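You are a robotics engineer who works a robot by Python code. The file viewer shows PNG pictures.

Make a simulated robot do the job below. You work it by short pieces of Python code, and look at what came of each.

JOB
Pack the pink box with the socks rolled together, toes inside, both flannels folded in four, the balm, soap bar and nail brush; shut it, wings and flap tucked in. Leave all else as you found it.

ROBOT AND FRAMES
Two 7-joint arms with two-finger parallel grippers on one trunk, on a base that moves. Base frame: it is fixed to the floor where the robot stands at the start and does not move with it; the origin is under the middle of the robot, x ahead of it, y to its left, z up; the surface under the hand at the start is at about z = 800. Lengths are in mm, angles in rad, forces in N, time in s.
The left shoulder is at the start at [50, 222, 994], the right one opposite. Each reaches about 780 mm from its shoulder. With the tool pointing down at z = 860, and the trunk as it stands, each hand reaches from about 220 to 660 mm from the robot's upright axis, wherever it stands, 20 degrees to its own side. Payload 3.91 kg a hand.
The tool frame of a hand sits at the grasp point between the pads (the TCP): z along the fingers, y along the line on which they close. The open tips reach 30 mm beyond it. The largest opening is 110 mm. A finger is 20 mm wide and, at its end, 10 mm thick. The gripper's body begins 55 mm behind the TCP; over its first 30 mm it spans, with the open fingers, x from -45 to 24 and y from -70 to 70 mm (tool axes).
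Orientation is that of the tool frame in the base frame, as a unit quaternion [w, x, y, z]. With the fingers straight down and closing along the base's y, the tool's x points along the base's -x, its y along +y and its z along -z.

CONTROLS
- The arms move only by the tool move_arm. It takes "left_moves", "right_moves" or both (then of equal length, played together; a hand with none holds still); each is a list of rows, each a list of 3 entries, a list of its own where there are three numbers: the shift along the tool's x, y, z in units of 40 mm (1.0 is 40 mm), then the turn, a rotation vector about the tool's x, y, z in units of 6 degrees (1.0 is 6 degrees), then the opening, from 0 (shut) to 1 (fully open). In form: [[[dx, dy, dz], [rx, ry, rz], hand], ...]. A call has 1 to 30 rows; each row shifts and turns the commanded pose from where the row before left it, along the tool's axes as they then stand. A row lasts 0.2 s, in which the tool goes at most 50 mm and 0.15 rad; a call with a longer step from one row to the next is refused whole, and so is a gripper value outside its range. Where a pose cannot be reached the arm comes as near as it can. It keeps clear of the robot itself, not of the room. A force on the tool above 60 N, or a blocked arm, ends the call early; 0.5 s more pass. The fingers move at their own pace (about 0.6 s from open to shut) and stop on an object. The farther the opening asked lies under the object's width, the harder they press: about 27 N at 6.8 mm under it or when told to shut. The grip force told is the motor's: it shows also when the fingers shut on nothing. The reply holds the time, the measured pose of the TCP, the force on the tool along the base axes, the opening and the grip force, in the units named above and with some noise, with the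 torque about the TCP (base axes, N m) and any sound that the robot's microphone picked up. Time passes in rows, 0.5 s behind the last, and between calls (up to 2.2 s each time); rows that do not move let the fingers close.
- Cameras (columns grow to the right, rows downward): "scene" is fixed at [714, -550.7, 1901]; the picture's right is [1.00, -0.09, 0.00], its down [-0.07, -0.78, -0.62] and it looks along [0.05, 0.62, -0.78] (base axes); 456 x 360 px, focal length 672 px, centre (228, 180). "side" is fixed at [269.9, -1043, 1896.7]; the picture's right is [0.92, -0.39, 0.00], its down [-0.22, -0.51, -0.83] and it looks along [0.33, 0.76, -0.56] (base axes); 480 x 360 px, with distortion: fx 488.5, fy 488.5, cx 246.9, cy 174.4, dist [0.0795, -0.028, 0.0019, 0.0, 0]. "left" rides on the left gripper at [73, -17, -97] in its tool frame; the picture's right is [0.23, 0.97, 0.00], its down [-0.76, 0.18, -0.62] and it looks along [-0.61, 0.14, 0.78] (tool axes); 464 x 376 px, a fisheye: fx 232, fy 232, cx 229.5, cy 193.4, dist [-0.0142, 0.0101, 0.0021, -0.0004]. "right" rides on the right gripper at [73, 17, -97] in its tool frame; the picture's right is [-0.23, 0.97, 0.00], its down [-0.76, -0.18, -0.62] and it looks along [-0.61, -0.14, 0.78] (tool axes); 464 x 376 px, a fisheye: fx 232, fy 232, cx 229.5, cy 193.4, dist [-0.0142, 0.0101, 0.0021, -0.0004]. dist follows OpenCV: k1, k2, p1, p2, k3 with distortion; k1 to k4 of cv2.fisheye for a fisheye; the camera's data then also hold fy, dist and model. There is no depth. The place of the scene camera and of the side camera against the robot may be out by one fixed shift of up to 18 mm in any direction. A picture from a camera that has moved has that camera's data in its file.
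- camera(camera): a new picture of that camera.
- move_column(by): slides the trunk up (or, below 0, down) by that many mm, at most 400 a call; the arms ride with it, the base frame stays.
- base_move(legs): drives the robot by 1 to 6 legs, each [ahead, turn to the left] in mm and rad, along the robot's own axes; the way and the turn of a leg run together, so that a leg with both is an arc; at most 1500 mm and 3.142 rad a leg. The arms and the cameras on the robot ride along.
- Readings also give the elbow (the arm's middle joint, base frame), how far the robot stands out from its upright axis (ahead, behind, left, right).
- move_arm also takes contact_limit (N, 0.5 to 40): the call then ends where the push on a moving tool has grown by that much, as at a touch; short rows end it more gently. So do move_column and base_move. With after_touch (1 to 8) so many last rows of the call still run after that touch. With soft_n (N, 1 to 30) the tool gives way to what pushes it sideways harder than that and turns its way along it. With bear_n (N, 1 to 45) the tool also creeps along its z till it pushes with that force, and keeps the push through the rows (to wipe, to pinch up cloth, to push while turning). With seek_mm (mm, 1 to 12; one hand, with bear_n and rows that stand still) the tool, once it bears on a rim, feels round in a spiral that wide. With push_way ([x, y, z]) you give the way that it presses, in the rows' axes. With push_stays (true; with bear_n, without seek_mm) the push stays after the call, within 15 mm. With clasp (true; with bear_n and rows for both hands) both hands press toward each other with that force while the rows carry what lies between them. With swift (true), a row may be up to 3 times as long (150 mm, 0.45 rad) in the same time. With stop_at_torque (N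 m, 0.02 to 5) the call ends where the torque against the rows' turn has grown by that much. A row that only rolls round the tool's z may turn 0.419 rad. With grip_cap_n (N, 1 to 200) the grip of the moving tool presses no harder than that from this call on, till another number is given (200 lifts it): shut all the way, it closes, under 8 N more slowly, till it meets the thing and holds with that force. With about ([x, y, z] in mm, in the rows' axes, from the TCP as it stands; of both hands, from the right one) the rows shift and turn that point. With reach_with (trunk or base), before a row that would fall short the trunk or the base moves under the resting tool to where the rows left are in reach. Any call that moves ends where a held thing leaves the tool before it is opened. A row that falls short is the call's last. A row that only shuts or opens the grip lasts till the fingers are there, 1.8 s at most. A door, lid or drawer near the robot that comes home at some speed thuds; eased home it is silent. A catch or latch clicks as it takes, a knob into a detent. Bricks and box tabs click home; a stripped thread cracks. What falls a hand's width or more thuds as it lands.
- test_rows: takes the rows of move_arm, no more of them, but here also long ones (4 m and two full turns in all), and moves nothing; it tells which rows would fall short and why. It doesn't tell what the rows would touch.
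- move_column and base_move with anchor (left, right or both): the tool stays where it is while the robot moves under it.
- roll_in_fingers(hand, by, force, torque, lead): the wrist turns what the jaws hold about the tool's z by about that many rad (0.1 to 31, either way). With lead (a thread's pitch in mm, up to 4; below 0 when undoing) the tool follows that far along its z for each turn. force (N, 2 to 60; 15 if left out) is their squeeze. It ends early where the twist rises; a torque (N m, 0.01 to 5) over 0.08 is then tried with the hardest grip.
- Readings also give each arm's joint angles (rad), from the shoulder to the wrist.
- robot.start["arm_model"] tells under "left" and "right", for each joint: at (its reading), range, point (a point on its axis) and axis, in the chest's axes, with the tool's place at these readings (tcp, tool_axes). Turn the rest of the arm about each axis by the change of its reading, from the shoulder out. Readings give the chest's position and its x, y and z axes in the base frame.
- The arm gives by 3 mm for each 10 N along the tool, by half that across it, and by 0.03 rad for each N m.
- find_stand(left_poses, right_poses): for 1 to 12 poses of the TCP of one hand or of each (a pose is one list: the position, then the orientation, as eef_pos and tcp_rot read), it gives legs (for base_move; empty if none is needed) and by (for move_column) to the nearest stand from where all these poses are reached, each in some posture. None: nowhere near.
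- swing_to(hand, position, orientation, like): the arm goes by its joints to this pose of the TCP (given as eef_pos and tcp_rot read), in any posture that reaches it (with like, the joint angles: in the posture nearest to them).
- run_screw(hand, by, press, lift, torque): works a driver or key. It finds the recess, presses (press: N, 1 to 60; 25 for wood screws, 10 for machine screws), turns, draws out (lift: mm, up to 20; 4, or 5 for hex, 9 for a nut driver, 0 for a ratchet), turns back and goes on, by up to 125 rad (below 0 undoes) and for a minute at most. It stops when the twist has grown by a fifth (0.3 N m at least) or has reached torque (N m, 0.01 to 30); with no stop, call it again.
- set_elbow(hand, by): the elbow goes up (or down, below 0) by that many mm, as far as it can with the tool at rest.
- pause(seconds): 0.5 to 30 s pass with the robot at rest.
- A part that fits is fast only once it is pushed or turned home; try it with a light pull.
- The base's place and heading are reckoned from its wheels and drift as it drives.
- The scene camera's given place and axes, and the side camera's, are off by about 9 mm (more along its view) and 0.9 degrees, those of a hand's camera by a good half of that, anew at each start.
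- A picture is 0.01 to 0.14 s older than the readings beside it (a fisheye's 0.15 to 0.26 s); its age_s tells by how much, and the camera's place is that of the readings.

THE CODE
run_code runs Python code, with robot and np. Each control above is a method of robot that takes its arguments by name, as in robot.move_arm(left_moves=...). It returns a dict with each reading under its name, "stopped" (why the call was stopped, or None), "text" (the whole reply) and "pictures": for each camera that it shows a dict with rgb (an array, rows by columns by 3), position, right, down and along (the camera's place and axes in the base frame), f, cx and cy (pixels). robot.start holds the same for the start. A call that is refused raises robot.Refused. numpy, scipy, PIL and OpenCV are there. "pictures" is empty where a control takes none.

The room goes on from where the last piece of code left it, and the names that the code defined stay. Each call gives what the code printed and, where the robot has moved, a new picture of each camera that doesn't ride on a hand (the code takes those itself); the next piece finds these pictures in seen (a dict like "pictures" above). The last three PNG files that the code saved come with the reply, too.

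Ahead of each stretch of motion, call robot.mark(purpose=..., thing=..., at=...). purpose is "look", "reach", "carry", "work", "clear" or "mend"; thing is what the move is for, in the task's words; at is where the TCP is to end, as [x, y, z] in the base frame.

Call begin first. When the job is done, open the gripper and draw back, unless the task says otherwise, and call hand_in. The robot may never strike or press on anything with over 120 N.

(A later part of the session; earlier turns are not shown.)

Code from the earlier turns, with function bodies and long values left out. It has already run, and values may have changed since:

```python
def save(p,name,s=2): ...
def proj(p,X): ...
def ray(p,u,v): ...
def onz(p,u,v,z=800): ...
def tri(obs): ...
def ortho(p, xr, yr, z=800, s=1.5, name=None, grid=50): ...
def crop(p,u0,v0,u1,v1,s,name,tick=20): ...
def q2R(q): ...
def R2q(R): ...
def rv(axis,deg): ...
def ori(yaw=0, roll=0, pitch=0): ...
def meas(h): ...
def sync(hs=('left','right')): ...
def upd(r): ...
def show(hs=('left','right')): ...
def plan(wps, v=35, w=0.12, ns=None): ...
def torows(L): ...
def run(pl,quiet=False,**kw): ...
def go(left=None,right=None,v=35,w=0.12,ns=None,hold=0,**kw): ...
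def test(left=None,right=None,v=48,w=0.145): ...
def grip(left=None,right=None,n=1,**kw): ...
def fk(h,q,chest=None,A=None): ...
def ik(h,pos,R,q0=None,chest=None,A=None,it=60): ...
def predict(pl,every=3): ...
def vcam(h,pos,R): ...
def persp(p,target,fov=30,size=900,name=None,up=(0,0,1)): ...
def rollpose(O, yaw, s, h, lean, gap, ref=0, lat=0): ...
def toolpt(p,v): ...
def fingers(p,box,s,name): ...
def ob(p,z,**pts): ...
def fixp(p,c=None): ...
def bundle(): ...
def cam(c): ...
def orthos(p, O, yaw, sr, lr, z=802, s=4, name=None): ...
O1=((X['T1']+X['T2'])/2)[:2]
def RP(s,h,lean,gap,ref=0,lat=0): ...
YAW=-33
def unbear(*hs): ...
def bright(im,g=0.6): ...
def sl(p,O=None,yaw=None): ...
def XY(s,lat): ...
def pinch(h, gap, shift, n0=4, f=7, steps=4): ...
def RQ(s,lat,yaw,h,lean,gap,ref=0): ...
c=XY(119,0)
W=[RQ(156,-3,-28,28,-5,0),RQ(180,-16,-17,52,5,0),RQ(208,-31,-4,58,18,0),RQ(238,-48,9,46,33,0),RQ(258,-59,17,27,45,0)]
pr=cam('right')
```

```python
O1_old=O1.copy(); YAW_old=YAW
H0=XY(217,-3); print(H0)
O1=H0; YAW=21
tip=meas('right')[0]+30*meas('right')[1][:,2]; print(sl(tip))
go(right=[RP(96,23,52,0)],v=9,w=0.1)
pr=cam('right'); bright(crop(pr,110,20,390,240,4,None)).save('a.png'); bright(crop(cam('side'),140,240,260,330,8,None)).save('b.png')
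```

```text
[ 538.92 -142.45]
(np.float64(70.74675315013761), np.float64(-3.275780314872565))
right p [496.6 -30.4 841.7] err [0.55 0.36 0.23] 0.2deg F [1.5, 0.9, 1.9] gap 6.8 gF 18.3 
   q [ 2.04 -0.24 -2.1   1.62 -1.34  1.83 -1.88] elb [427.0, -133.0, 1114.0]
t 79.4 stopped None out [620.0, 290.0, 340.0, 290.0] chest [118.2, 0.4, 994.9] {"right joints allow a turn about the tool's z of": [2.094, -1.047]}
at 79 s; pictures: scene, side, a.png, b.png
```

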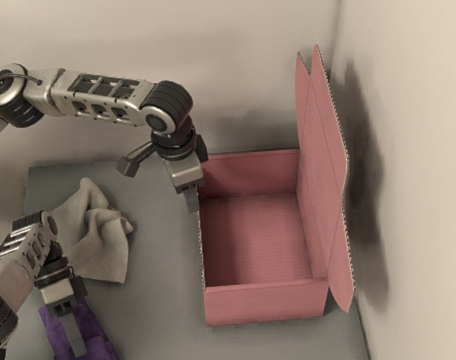

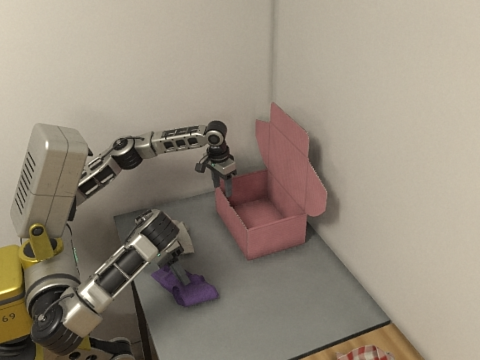

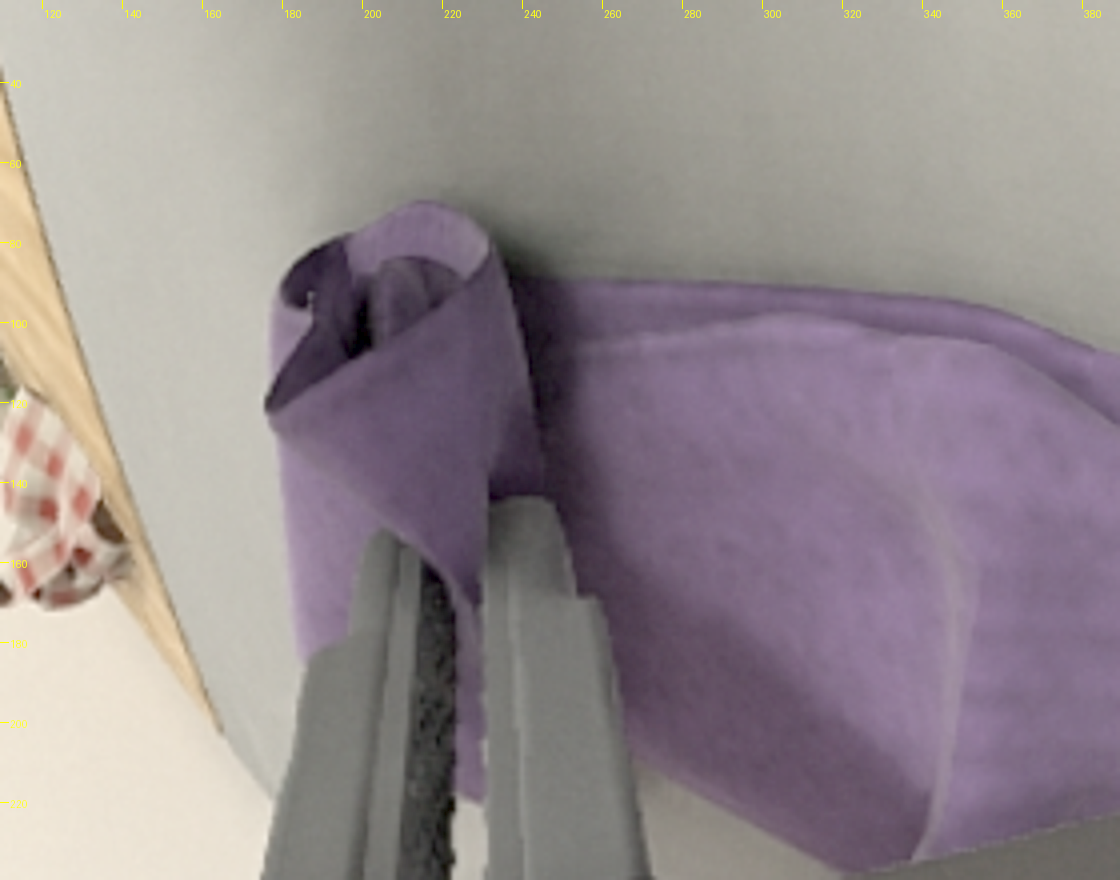

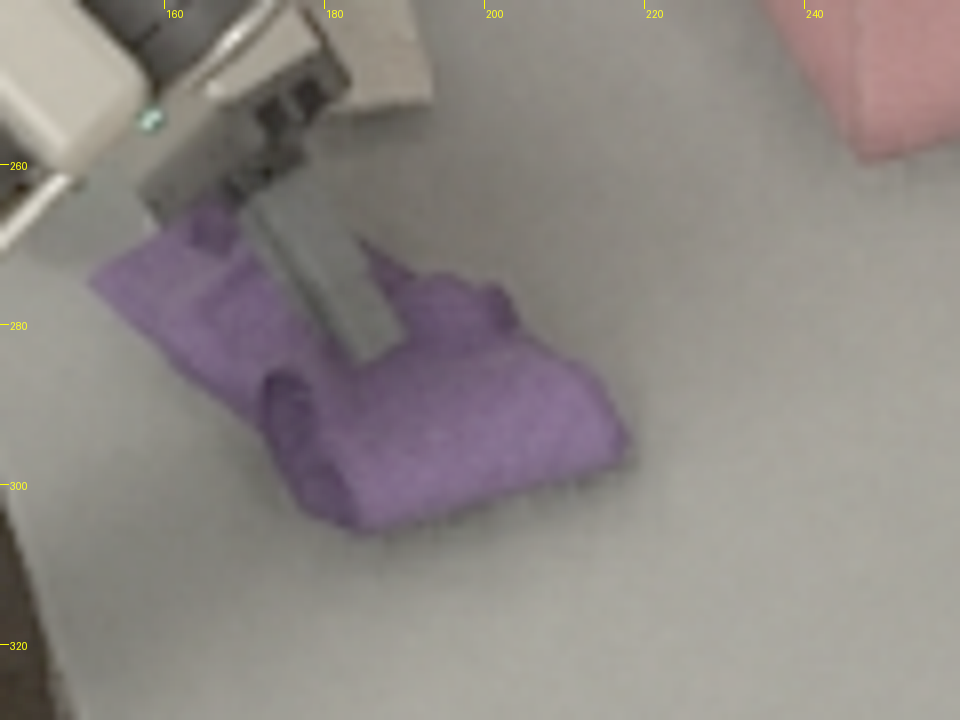

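```python
robot.mark(purpose="clear",thing="the sock roll",at=list(RP(70,75,-5,45)[0]))
go(right=[RP(98,20.5,52,22,1),RP(98,20.5,52,25,1),RP(128,40,44,30,1),RP(120,70,22,40),RP(70,78,-5,45)],ns=[1,1,3,3,4])
pr=cam('right'); bright(crop(pr,110,20,350,200,5,None)).save('a.png'); bright(crop(cam('side'),140,240,260,330,8,None)).save('b.png')
bright(orthos(pr,O1,YAW,(-40,240),(-90,100),812,4)).save('c.png')
```

```text
right p [515.3 -79.6 907.5] err [ 0.52 -0.06 -0.39] 0.2deg F [0.6, 0.4, 0.6] gap 43.8 gF 0.1 
   q [ 1.98  0.56 -1.72  1.83 -1.17  1.48 -2.26] elb [411.0, -362.0, 1096.0]
t 82.3 stopped None out [620.0, 290.0, 340.0, 420.0] chest [118.1, 0.6, 995.3] {"right joints allow a turn about the tool's z of": [5.76, -0.698]}
at 82 s; pictures: scene, side, a.png, b.png, c.png
```

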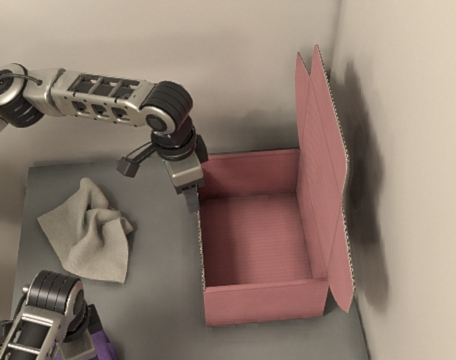

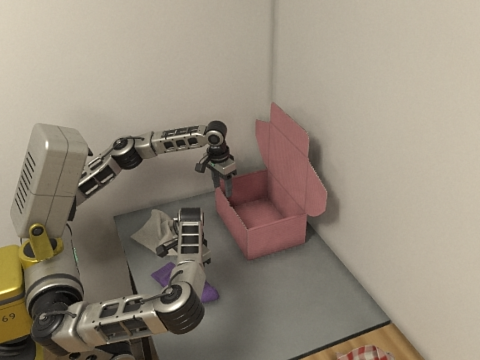

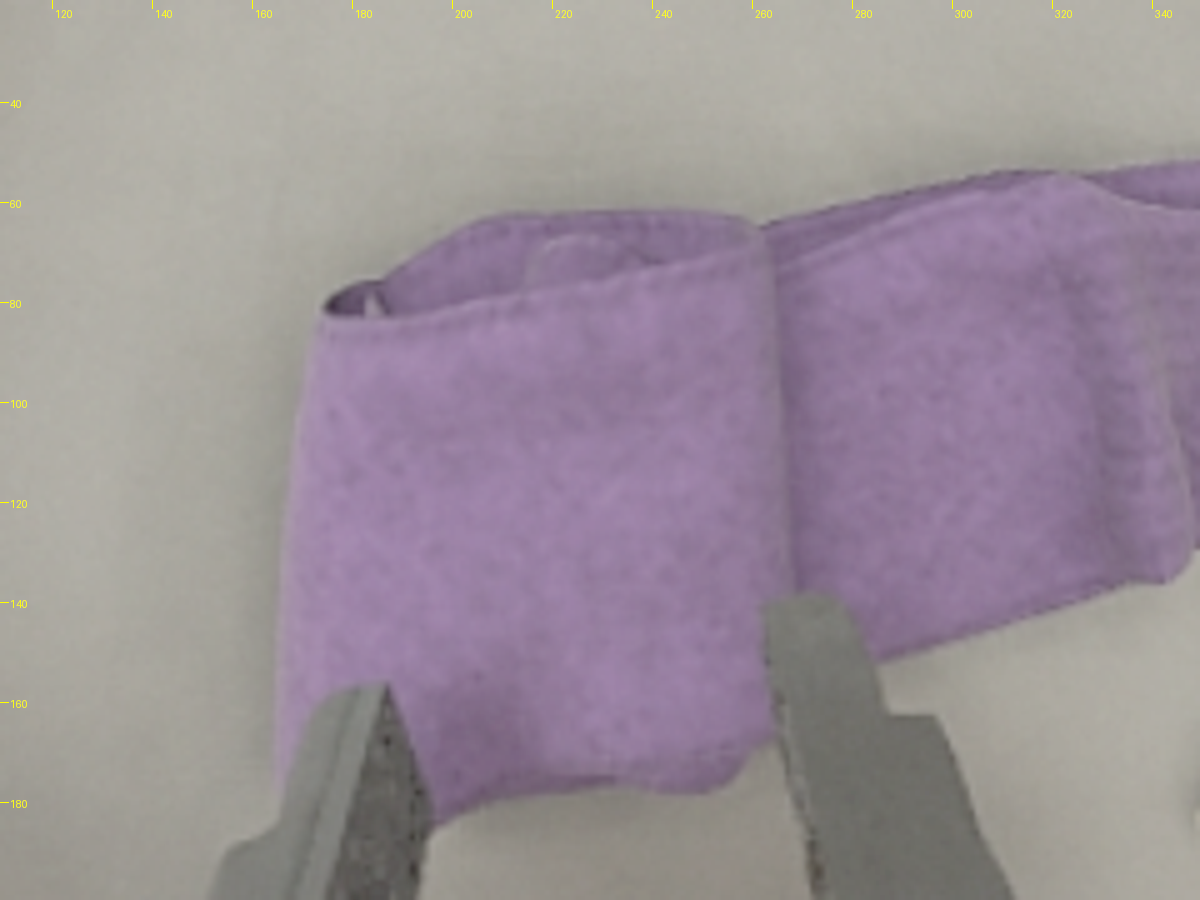

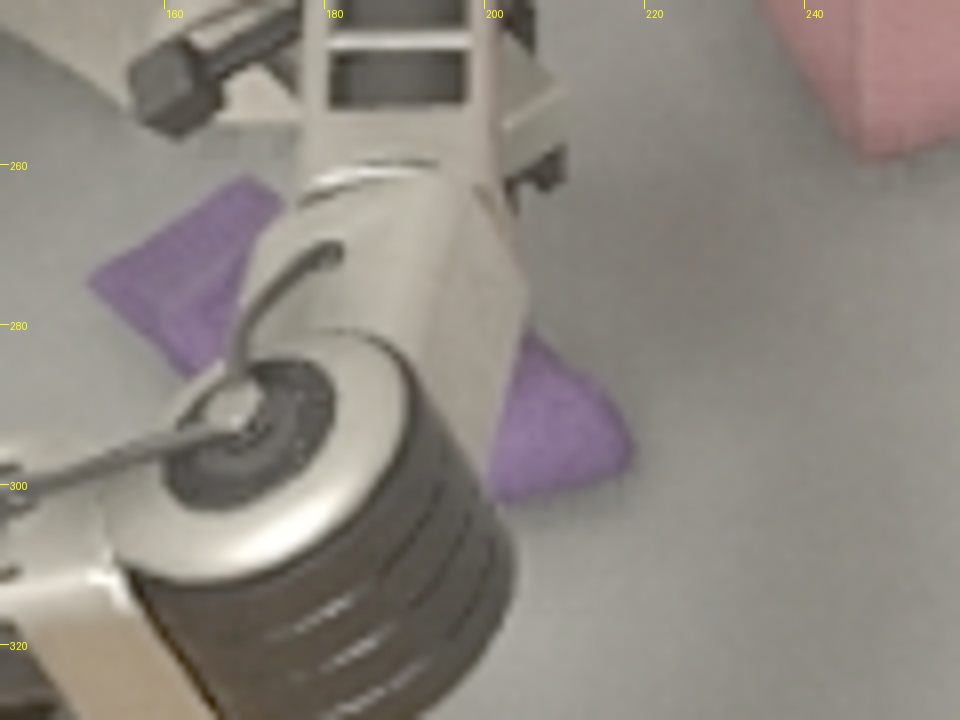

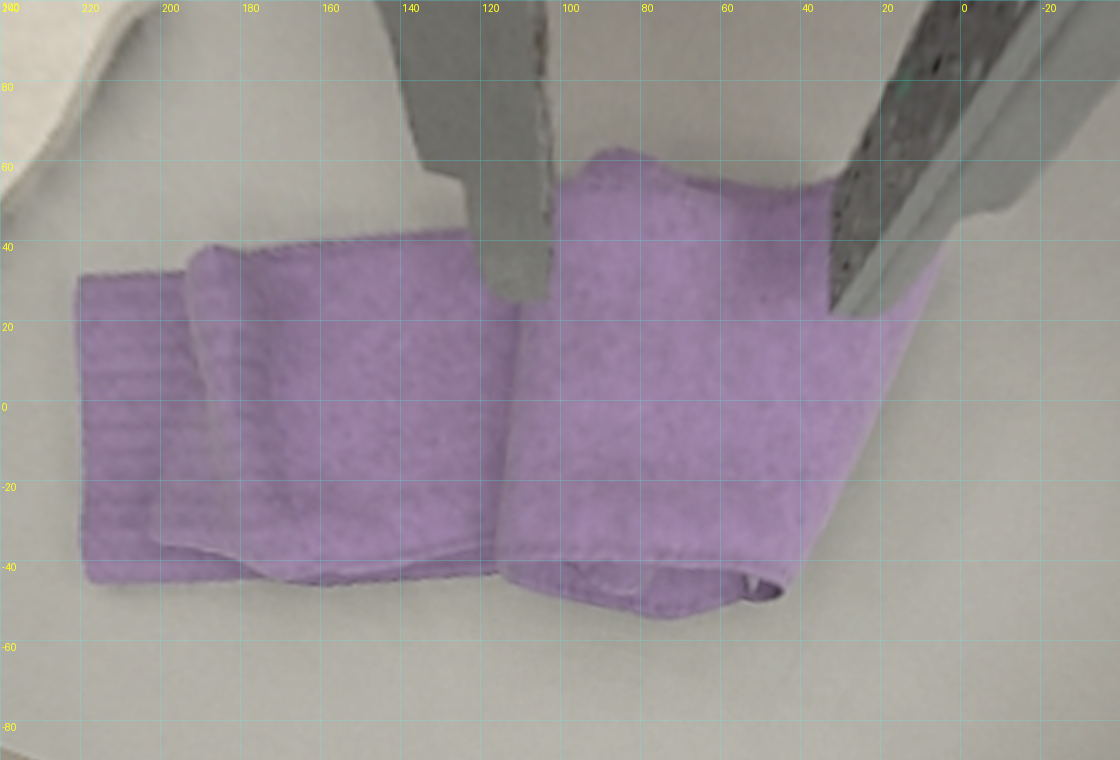

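```python
sync(['right'])
c=XY(12,5)
robot.mark(purpose="work",thing="roll the socks on to the cuffs",at=list(RP(165,27,50,0)[0]))
go(right=[rollpose(c,12,0,36,-9,50,-1),rollpose(c,12,0,5,-9,50,-1)],v=22)
pinch('right',50,18,steps=5)
pr=cam('right'); bright(crop(pr,110,40,350,220,5,None)).save('a.png')
W=[RQ(64,2,13,28,-4,0),RQ(85,1,15,52,10,0),RQ(114,0,18,58,32,0),RQ(142,0,21,46,48,0),RQ(166,0,23,28,52,0)]
test(right=W); predict(plan({'right':W}),100)
```

```text
right p [ 535.1 -109.7  839.8] err [-0.03  0.19  1.26] 0.3deg F [-0.2, 0.1, 2.9] gap 48.8 gF 0.0 
   q [ 1.86  0.67 -1.82  1.85 -1.27  1.32 -2.23] elb [405.0, -391.0, 1060.0]
t 83.4 stopped None out [620.0, 290.0, 340.0, 460.0] chest [118.1, 0.4, 994.8] {"right joints allow a turn about the tool's z of": [5.585, -0.698]}
right p [531.1 -92.6 838.6] err [0. 0. 0.] 0.0deg F [0.6, -1.3, 6.5] gap 8.2 gF 16.2 
   q [ 1.85  0.62 -1.81  1.85 -1.28  1.31 -2.19] elb [412.0, -380.0, 1060.0]
t 86.1 stopped None out [620.0, 290.0, 340.0, 440.0] chest [117.9, 0.3, 994.7] {'left_mean force': [-0.01, 1.53, 0.98], 'right_mean force': [0.57, -1.36, 6.64], "right joints allow a turn about the tool's z of": [5.585, -0.873]}
8 rows: every row is in reach
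right 0 q [ 1.85  0.62 -1.82  1.85 -1.29  1.3  -2.18] e 0.000 elb [ 413. -380. 1059.] wr [ 537. -122. 1023.]
right 10 q [ 1.93 -0.38 -1.96  1.45 -1.39  1.99 -1.86] e 0.009 elb [ 423.  -94. 1082.] wr [416. 170. 965.]
at 86 s; pictures: scene, side, a.png
```

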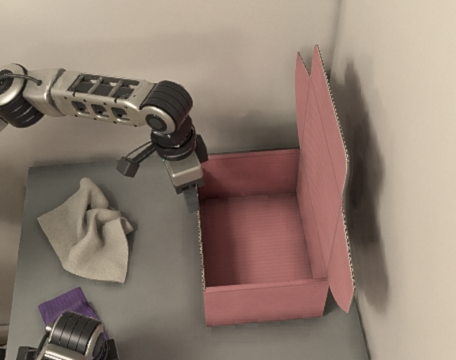

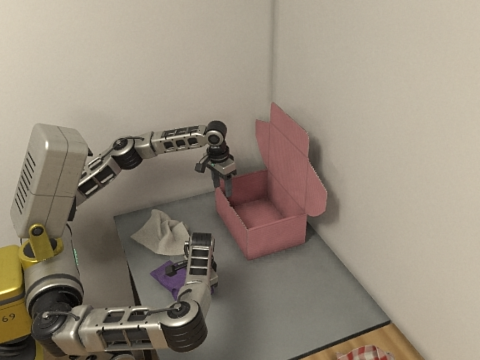

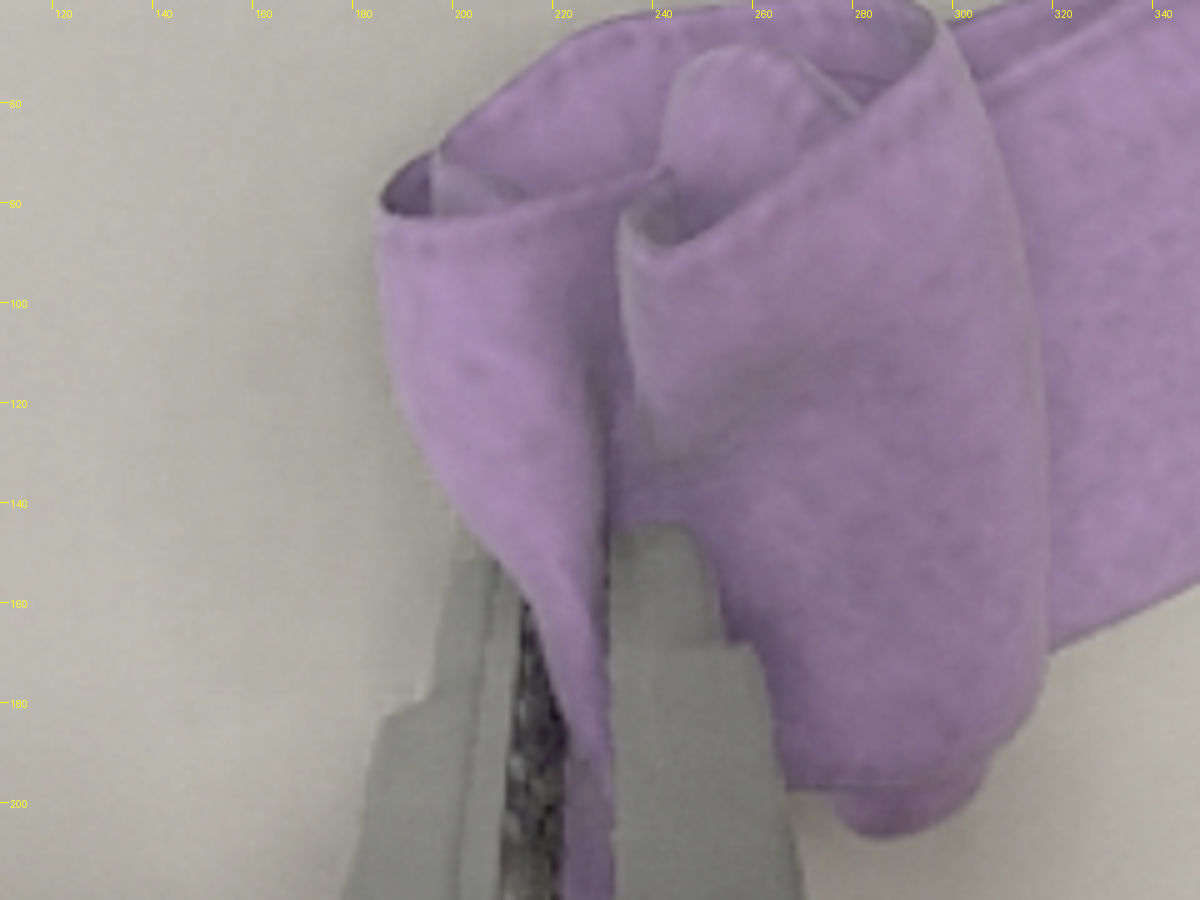

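```python
W=[RQ(64,2,13,28,-4,0),RQ(85,1,15,52,10,0),RQ(114,0,18,60,34,0),RQ(142,0,21,48,48,0),RQ(168,0,23,30,47,0)]
go(right=W,v=14,w=0.1)
pr=cam('right'); bright(crop(pr,110,20,390,240,4,None)).save('a.png'); bright(crop(cam('side'),130,230,250,320,8,None)).save('b.png'); bright(crop(cam('scene'),0,230,160,360,6,None)).save('c.png')
```

```text
right p [470.5  35.2 850.7] err [0.35 0.61 0.24] 0.6deg F [0.9, 0.5, 1.3] gap 7.6 gF 15.0 
   q [ 2.05 -0.39 -2.    1.48 -1.26  1.85 -1.9 ] elb [411.0, -93.0, 1111.0]
t 89.4 stopped None out [620.0, 290.0, 340.0, 290.0] chest [118.1, 0.3, 995.1] {"right joints allow a turn about the tool's z of": [0.175, -1.047]}
at 89 s; pictures: scene, side, a.png, b.png, c.png
```

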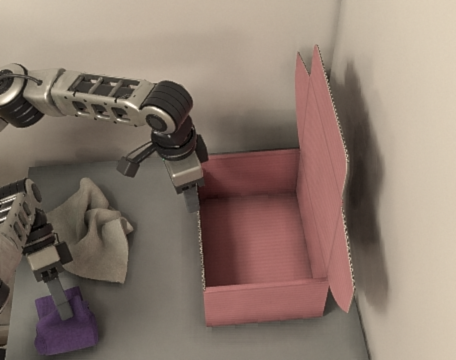

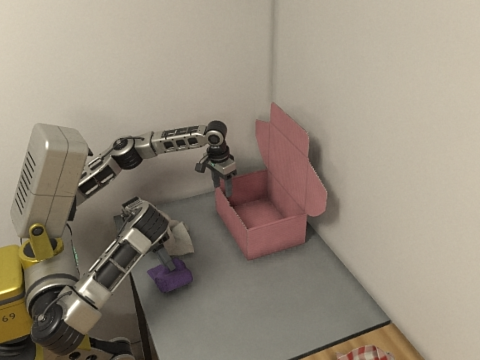

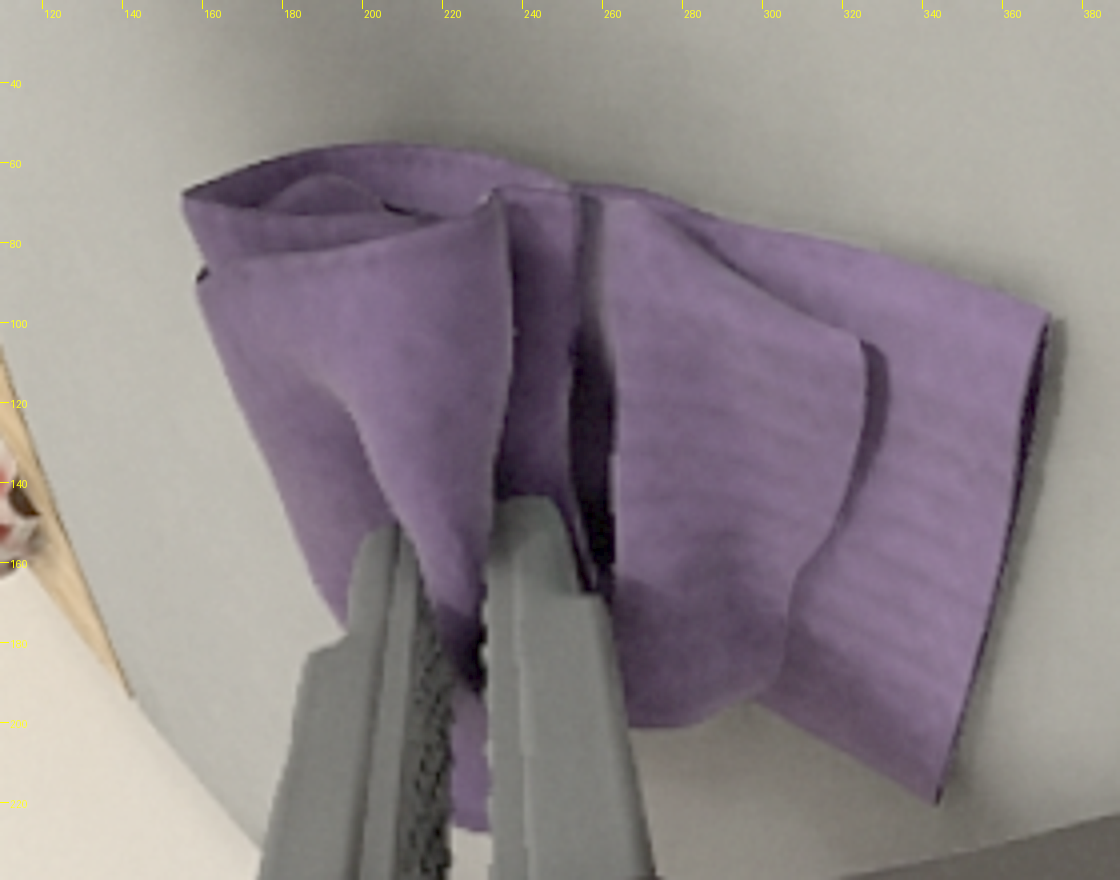

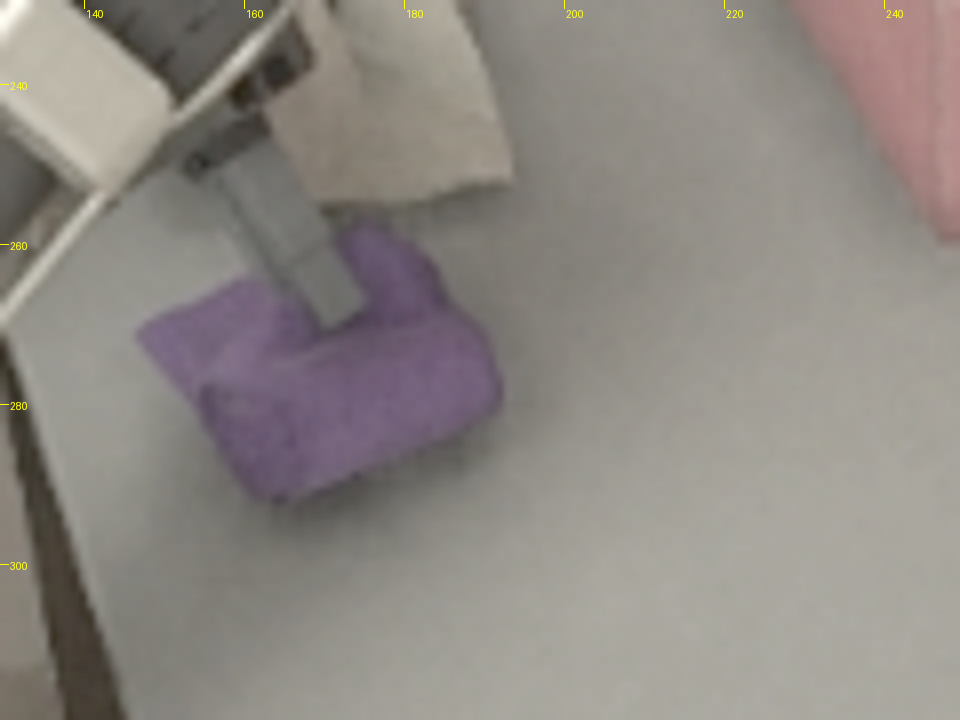

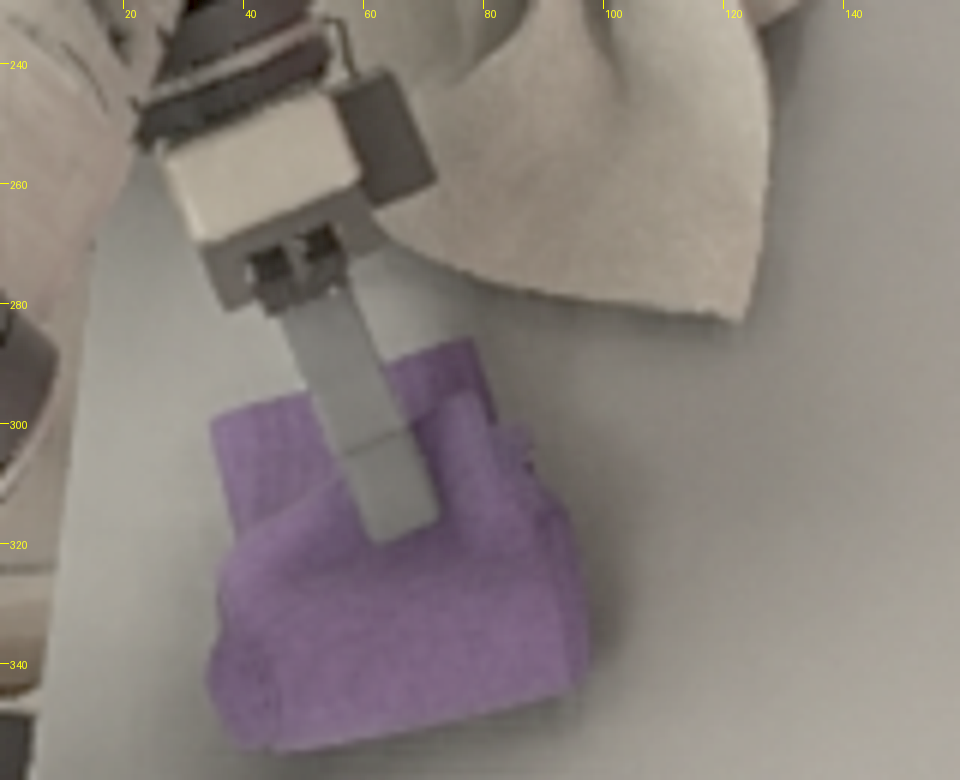

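```python
robot.mark(purpose="clear",thing="the sock roll",at=list(RP(160,80,0,45)[0]))
W=[RP(180,27,46,7,1),RP(182,25,44,20,1),RP(183,25,43,22,1),RP(212,46,34,27,1),RP(205,76,18,38),RP(165,84,-3,45)]
test(right=W)
```

```text
8 rows: every row is in reach
at 89 s; pictures: scene, side
```

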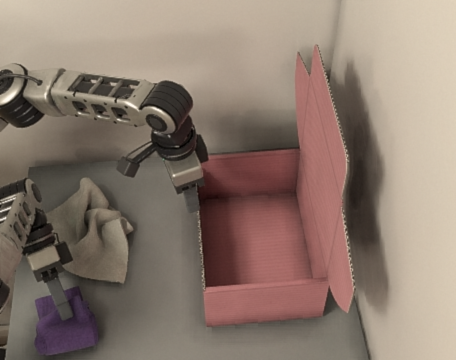

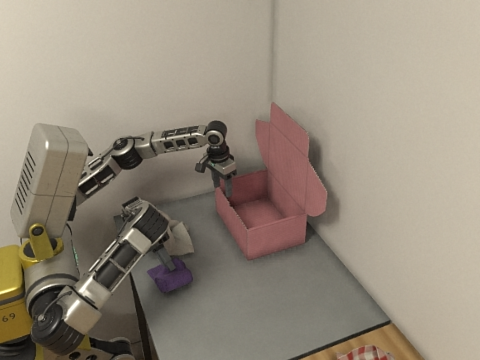

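```python
W[0]=RP(177,27,46,0)
go(right=W,ns=[1,1,1,3,3,4])
pr=cam('right'); bright(crop(pr,110,20,350,200,5,None)).save('a.png'); bright(crop(cam('scene'),0,230,160,360,6,None)).save('b.png')
bright(orthos(pr,O1,YAW,(40,300),(-90,100),815,4)).save('c.png')
```

```text
right p [480.2  10.9 914.3] err [-0.16  0.77  0.34] 0.3deg F [-0.4, -0.8, 0.1] gap 44.8 gF 0.1 
   q [ 1.93  0.27 -1.6   1.77 -1.19  1.53 -2.02] elb [442.0, -283.0, 1097.0]
t 92.4 stopped None out [620.0, 290.0, 340.0, 330.0] chest [118.1, 0.6, 994.7] {"right joints allow a turn about the tool's z of": [5.76, -1.047]}
at 92 s; pictures: scene, side, a.png, b.png, c.png
```

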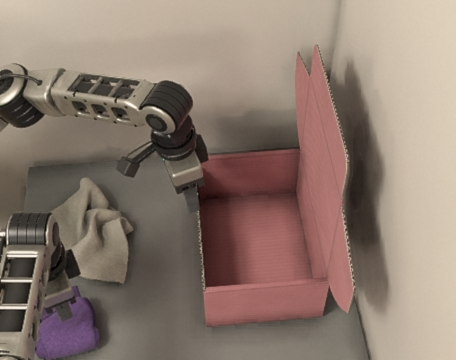

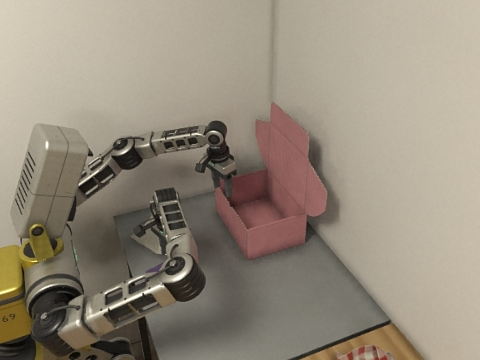

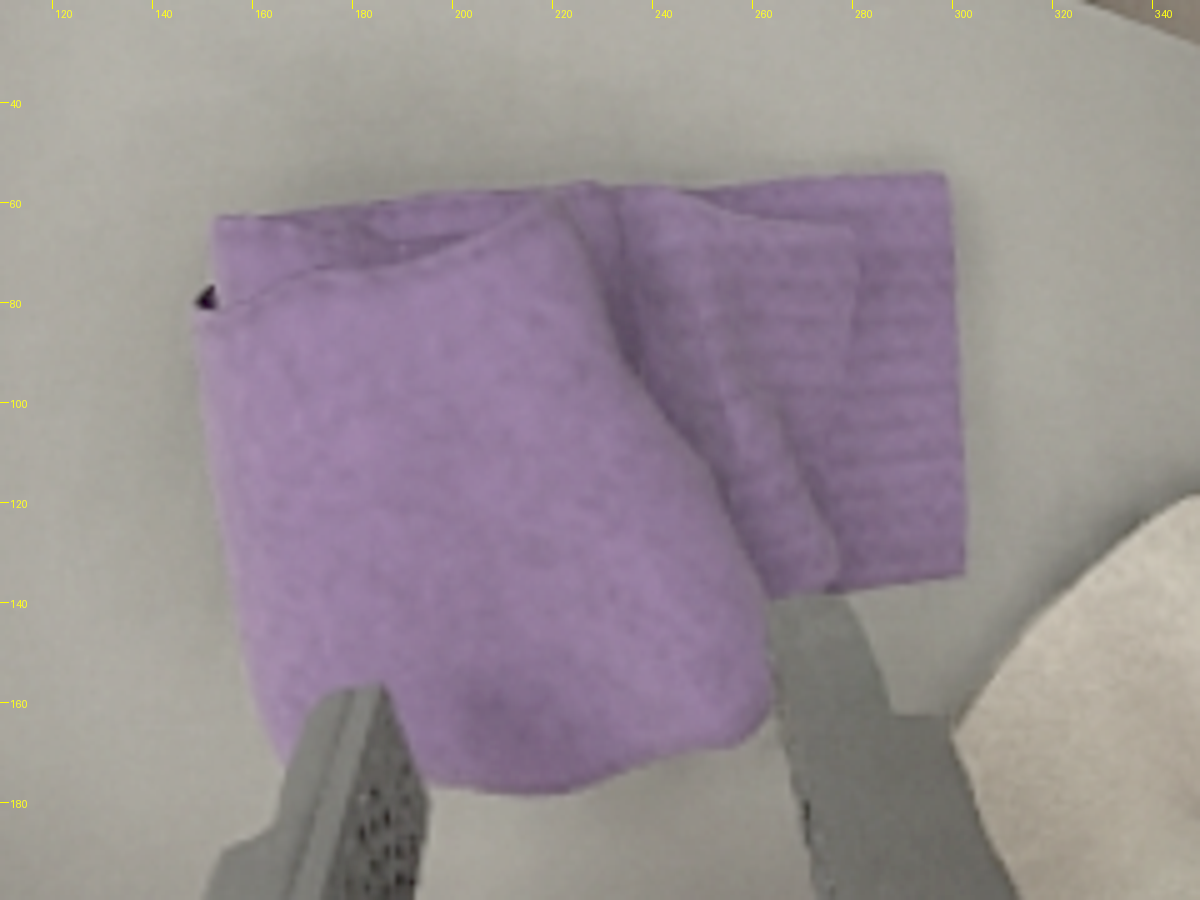

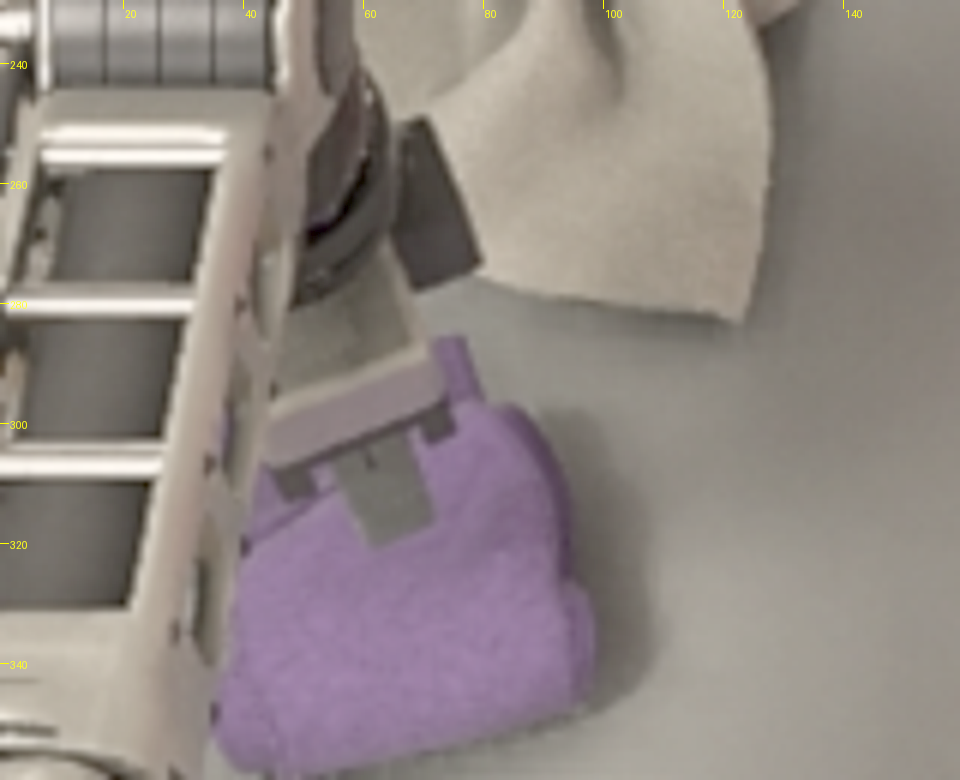

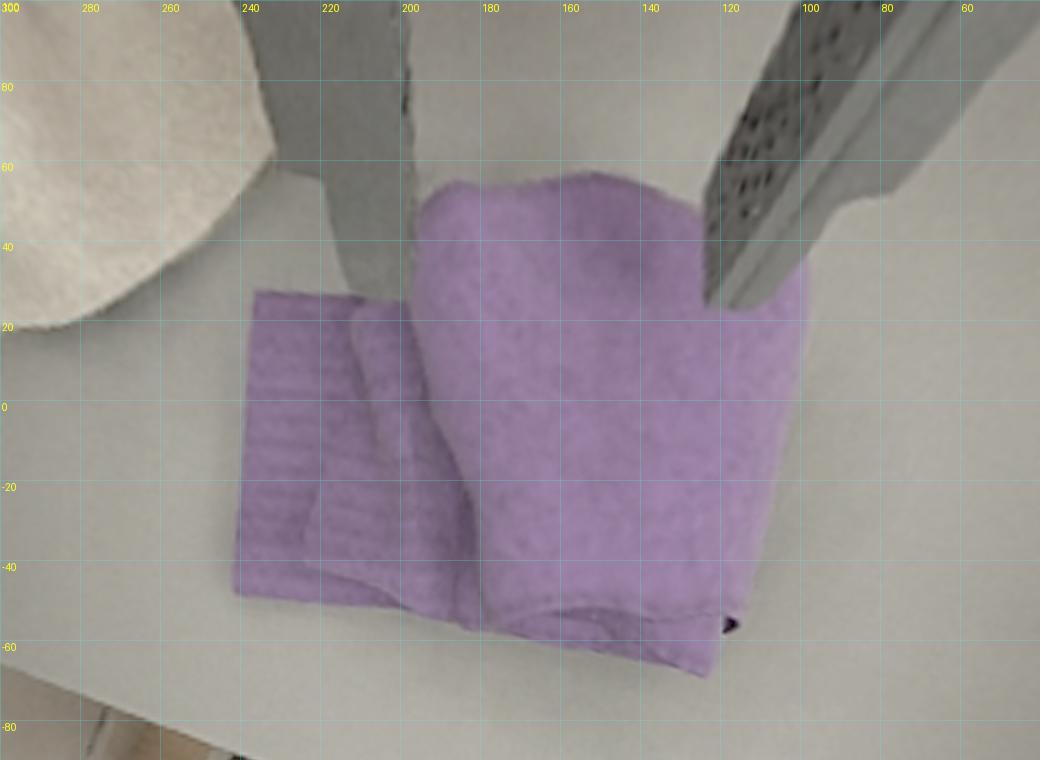

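```python
sync(['right'])
c=XY(100,-5)
robot.mark(purpose="work",thing="roll the socks over their cuffs",at=list(RP(160,28,50,0)[0]))
go(right=[rollpose(c,13,0,42,-12,44,-1),rollpose(c,13,0,5,-12,44,-1)],v=22)
pinch('right',44,14,steps=5)
pr=cam('right'); bright(crop(pr,110,20,350,220,5,None)).save('a.png')
```

```text
right p [495.2 -36.  841.3] err [ 0.22 -0.01  2.38] 0.3deg F [0.7, -0.4, 5.9] gap 44.8 gF 0.5 
   q [ 1.76  0.52 -1.68  1.92 -1.33  1.31 -2.  ] elb [431.0, -353.0, 1044.0]
t 93.8 stopped None out [620.0, 290.0, 340.0, 410.0] chest [117.8, 0.4, 994.7] {"right joints allow a turn about the tool's z of": [5.585, -1.047]}
right p [492.5 -23.7 844.7] err [0. 0. 0.] 0.0deg F [0.4, -1.9, 6.9] gap 12.4 gF 26.0 
   q [ 1.77  0.48 -1.67  1.91 -1.33  1.31 -1.96] elb [436.0, -343.0, 1046.0]
t 96.4 stopped None out [620.0, 290.0, 340.0, 400.0] chest [117.9, 0.3, 994.6] {'left_mean force': [0.35, -0.93, 1.32], 'right_mean force': [0.47, -2.12, 7.5], "right joints allow a turn about the tool's z of": [5.585, -1.047]}
at 97 s; pictures: scene, side, a.png
```

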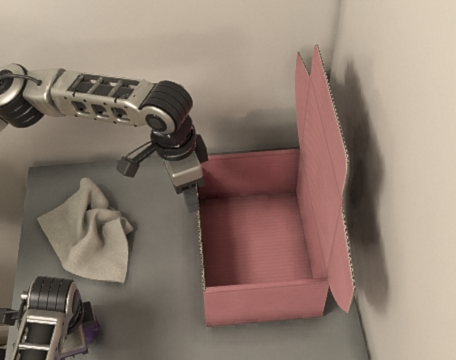

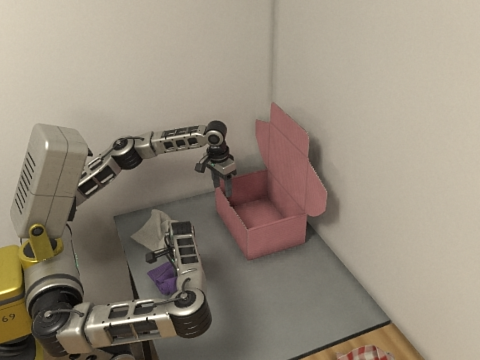

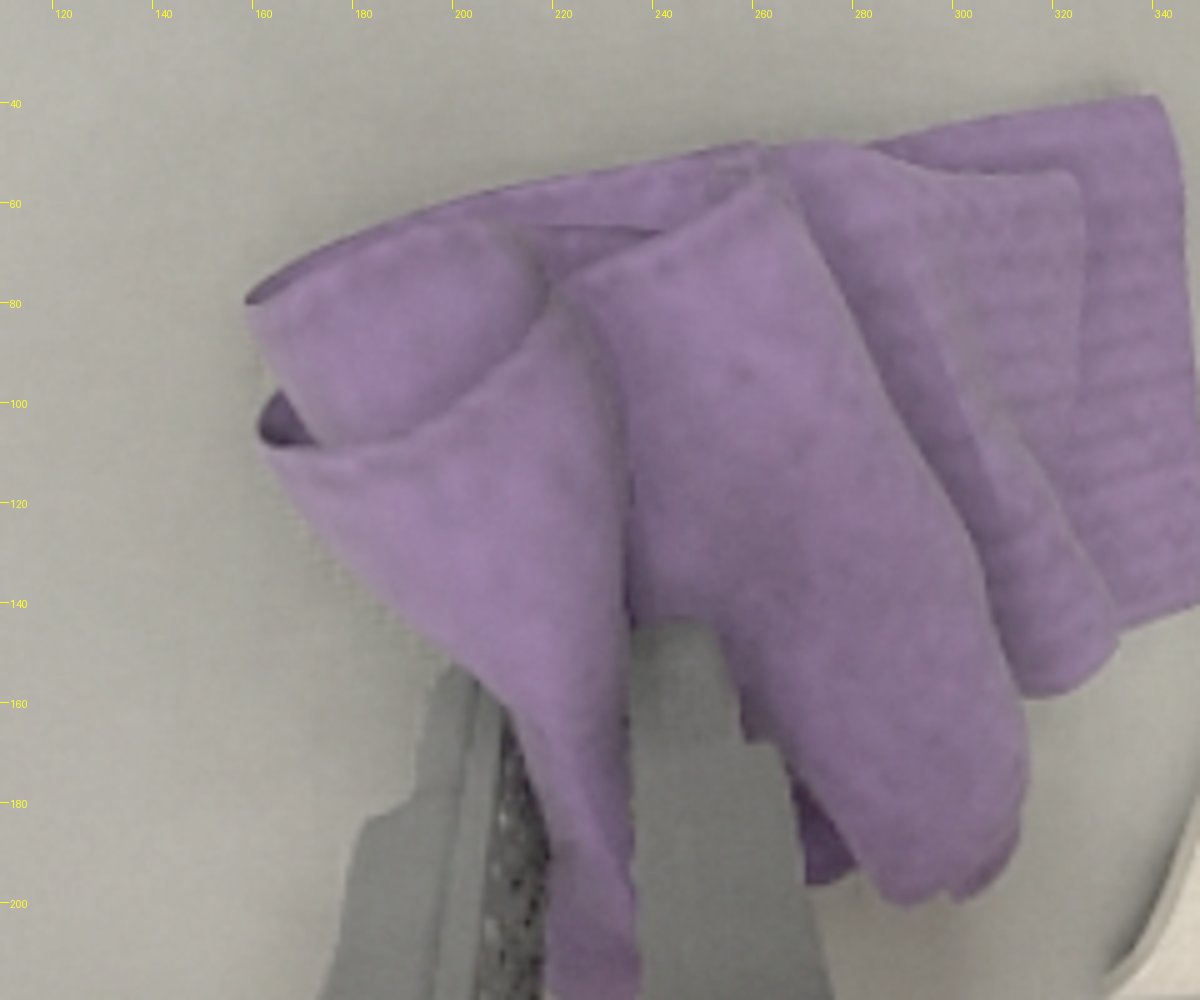

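```python
print(sl(meas('right')[0]+30*meas('right')[1][:,2]))
W=[RQ(120,-2,13,24,-10,0),RQ(75,6,13,36,-4,0),RQ(84,6,13,54,14,0),RQ(110,8,13,58,36,0),RQ(136,10,13,46,50,0),RQ(158,12,13,30,52,0)]
test(right=W)
go(right=W,v=14,w=0.1)
pr=cam('right'); bright(crop(pr,110,20,390,240,4,None)).save('a.png'); bright(crop(cam('side'),130,230,250,320,8,None)).save('b.png'); bright(crop(cam('scene'),0,230,160,360,6,None)).save('c.png')
```

```text
(np.float64(133.6231735065769), np.float64(0.08948693475108886))
9 rows: every row is in reach
right p [487.4  32.  849.6] err [-0.79 -0.39  1.13] 0.5deg F [1.0, 0.8, 1.5] gap 11.0 gF 23.5 
   q [ 1.93 -0.41 -2.01  1.29 -1.3   2.   -1.86] elb [420.0, -87.0, 1079.0]
t 100.4 stopped None out [620.0, 290.0, 340.0, 290.0] chest [118.1, 0.3, 994.3] {"right joints allow a turn about the tool's z of": [4.712, -1.047]}
at 101 s; pictures: scene, side, a.png, b.png, c.png
```

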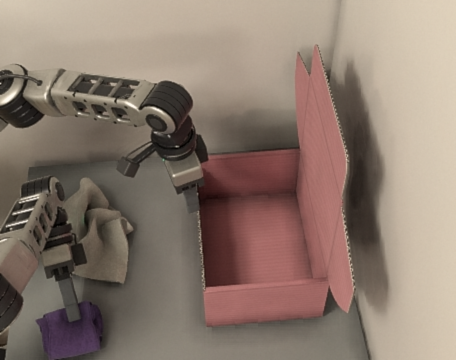

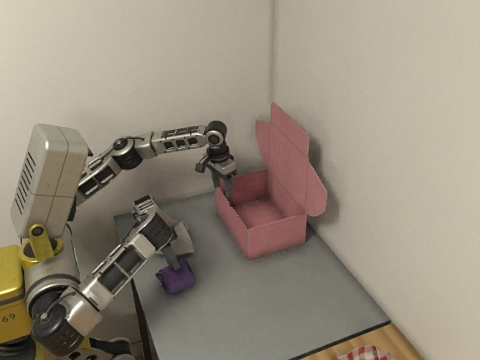

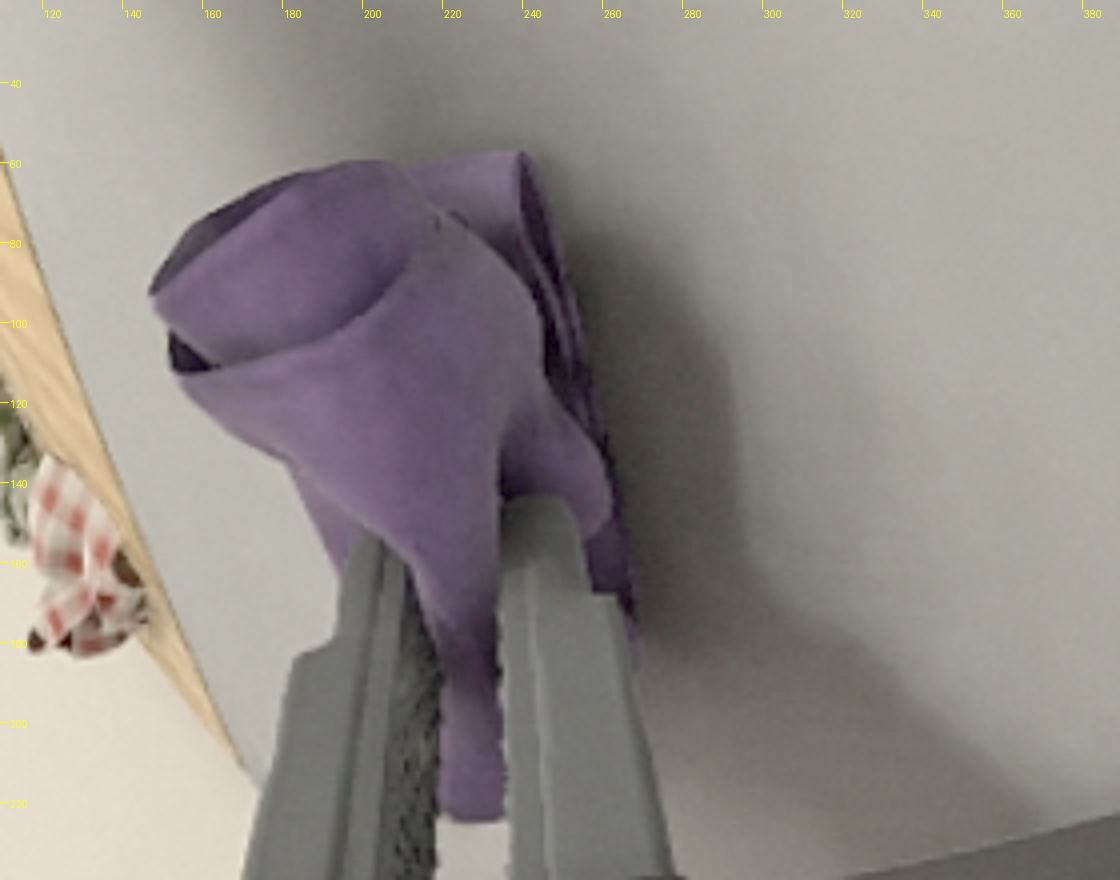

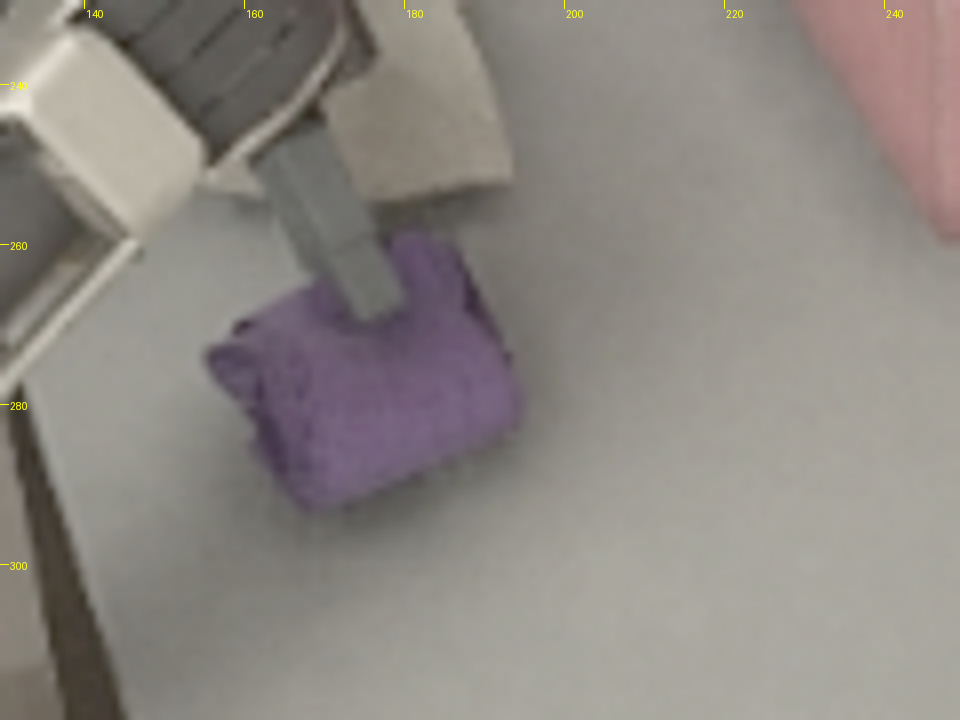

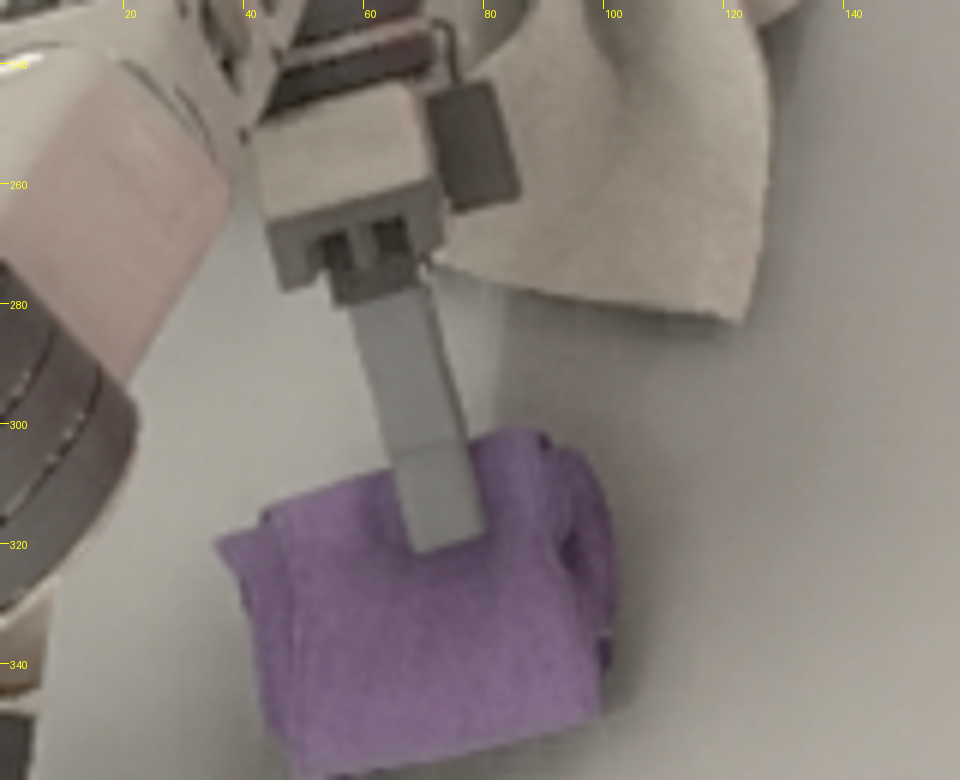

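```python
c=XY(158,12)
robot.mark(purpose="clear",thing="the rolled socks",at=[500,-40,930])
W=[rollpose(c,13,8,27,50,0),rollpose(c,13,13,23,47,24,1),rollpose(c,13,14,23,46,26,1),rollpose(c,13,44,46,36,30,1),rollpose(c,13,36,80,18,38),rollpose(c,10,-20,100,-3,45)]
go(right=W,ns=[1,1,1,3,3,4])
pr=cam('right'); bright(crop(pr,130,20,370,200,5,None)).save('a.png'); bright(crop(cam('scene'),0,230,160,360,6,None)).save('b.png')
bright(ortho(pr,(390,620),(-110,150),818,4,grid=20)).save('c.png')
```

```text
right p [496.2 -12.5 930.9] err [-1.05 -0.61  0.94] 0.5deg F [0.4, 0.3, 0.3] gap 43.6 gF 0.0 
   q [ 1.99  0.35 -1.64  1.76 -1.15  1.52 -1.92] elb [430.0, -304.0, 1111.0]
t 104.3 stopped None out [620.0, 290.0, 340.0, 360.0] chest [118.1, 0.6, 994.9] {"right joints allow a turn about the tool's z of": [5.585, -1.047]}
at 104 s; pictures: scene, side, a.png, b.png, c.png
```

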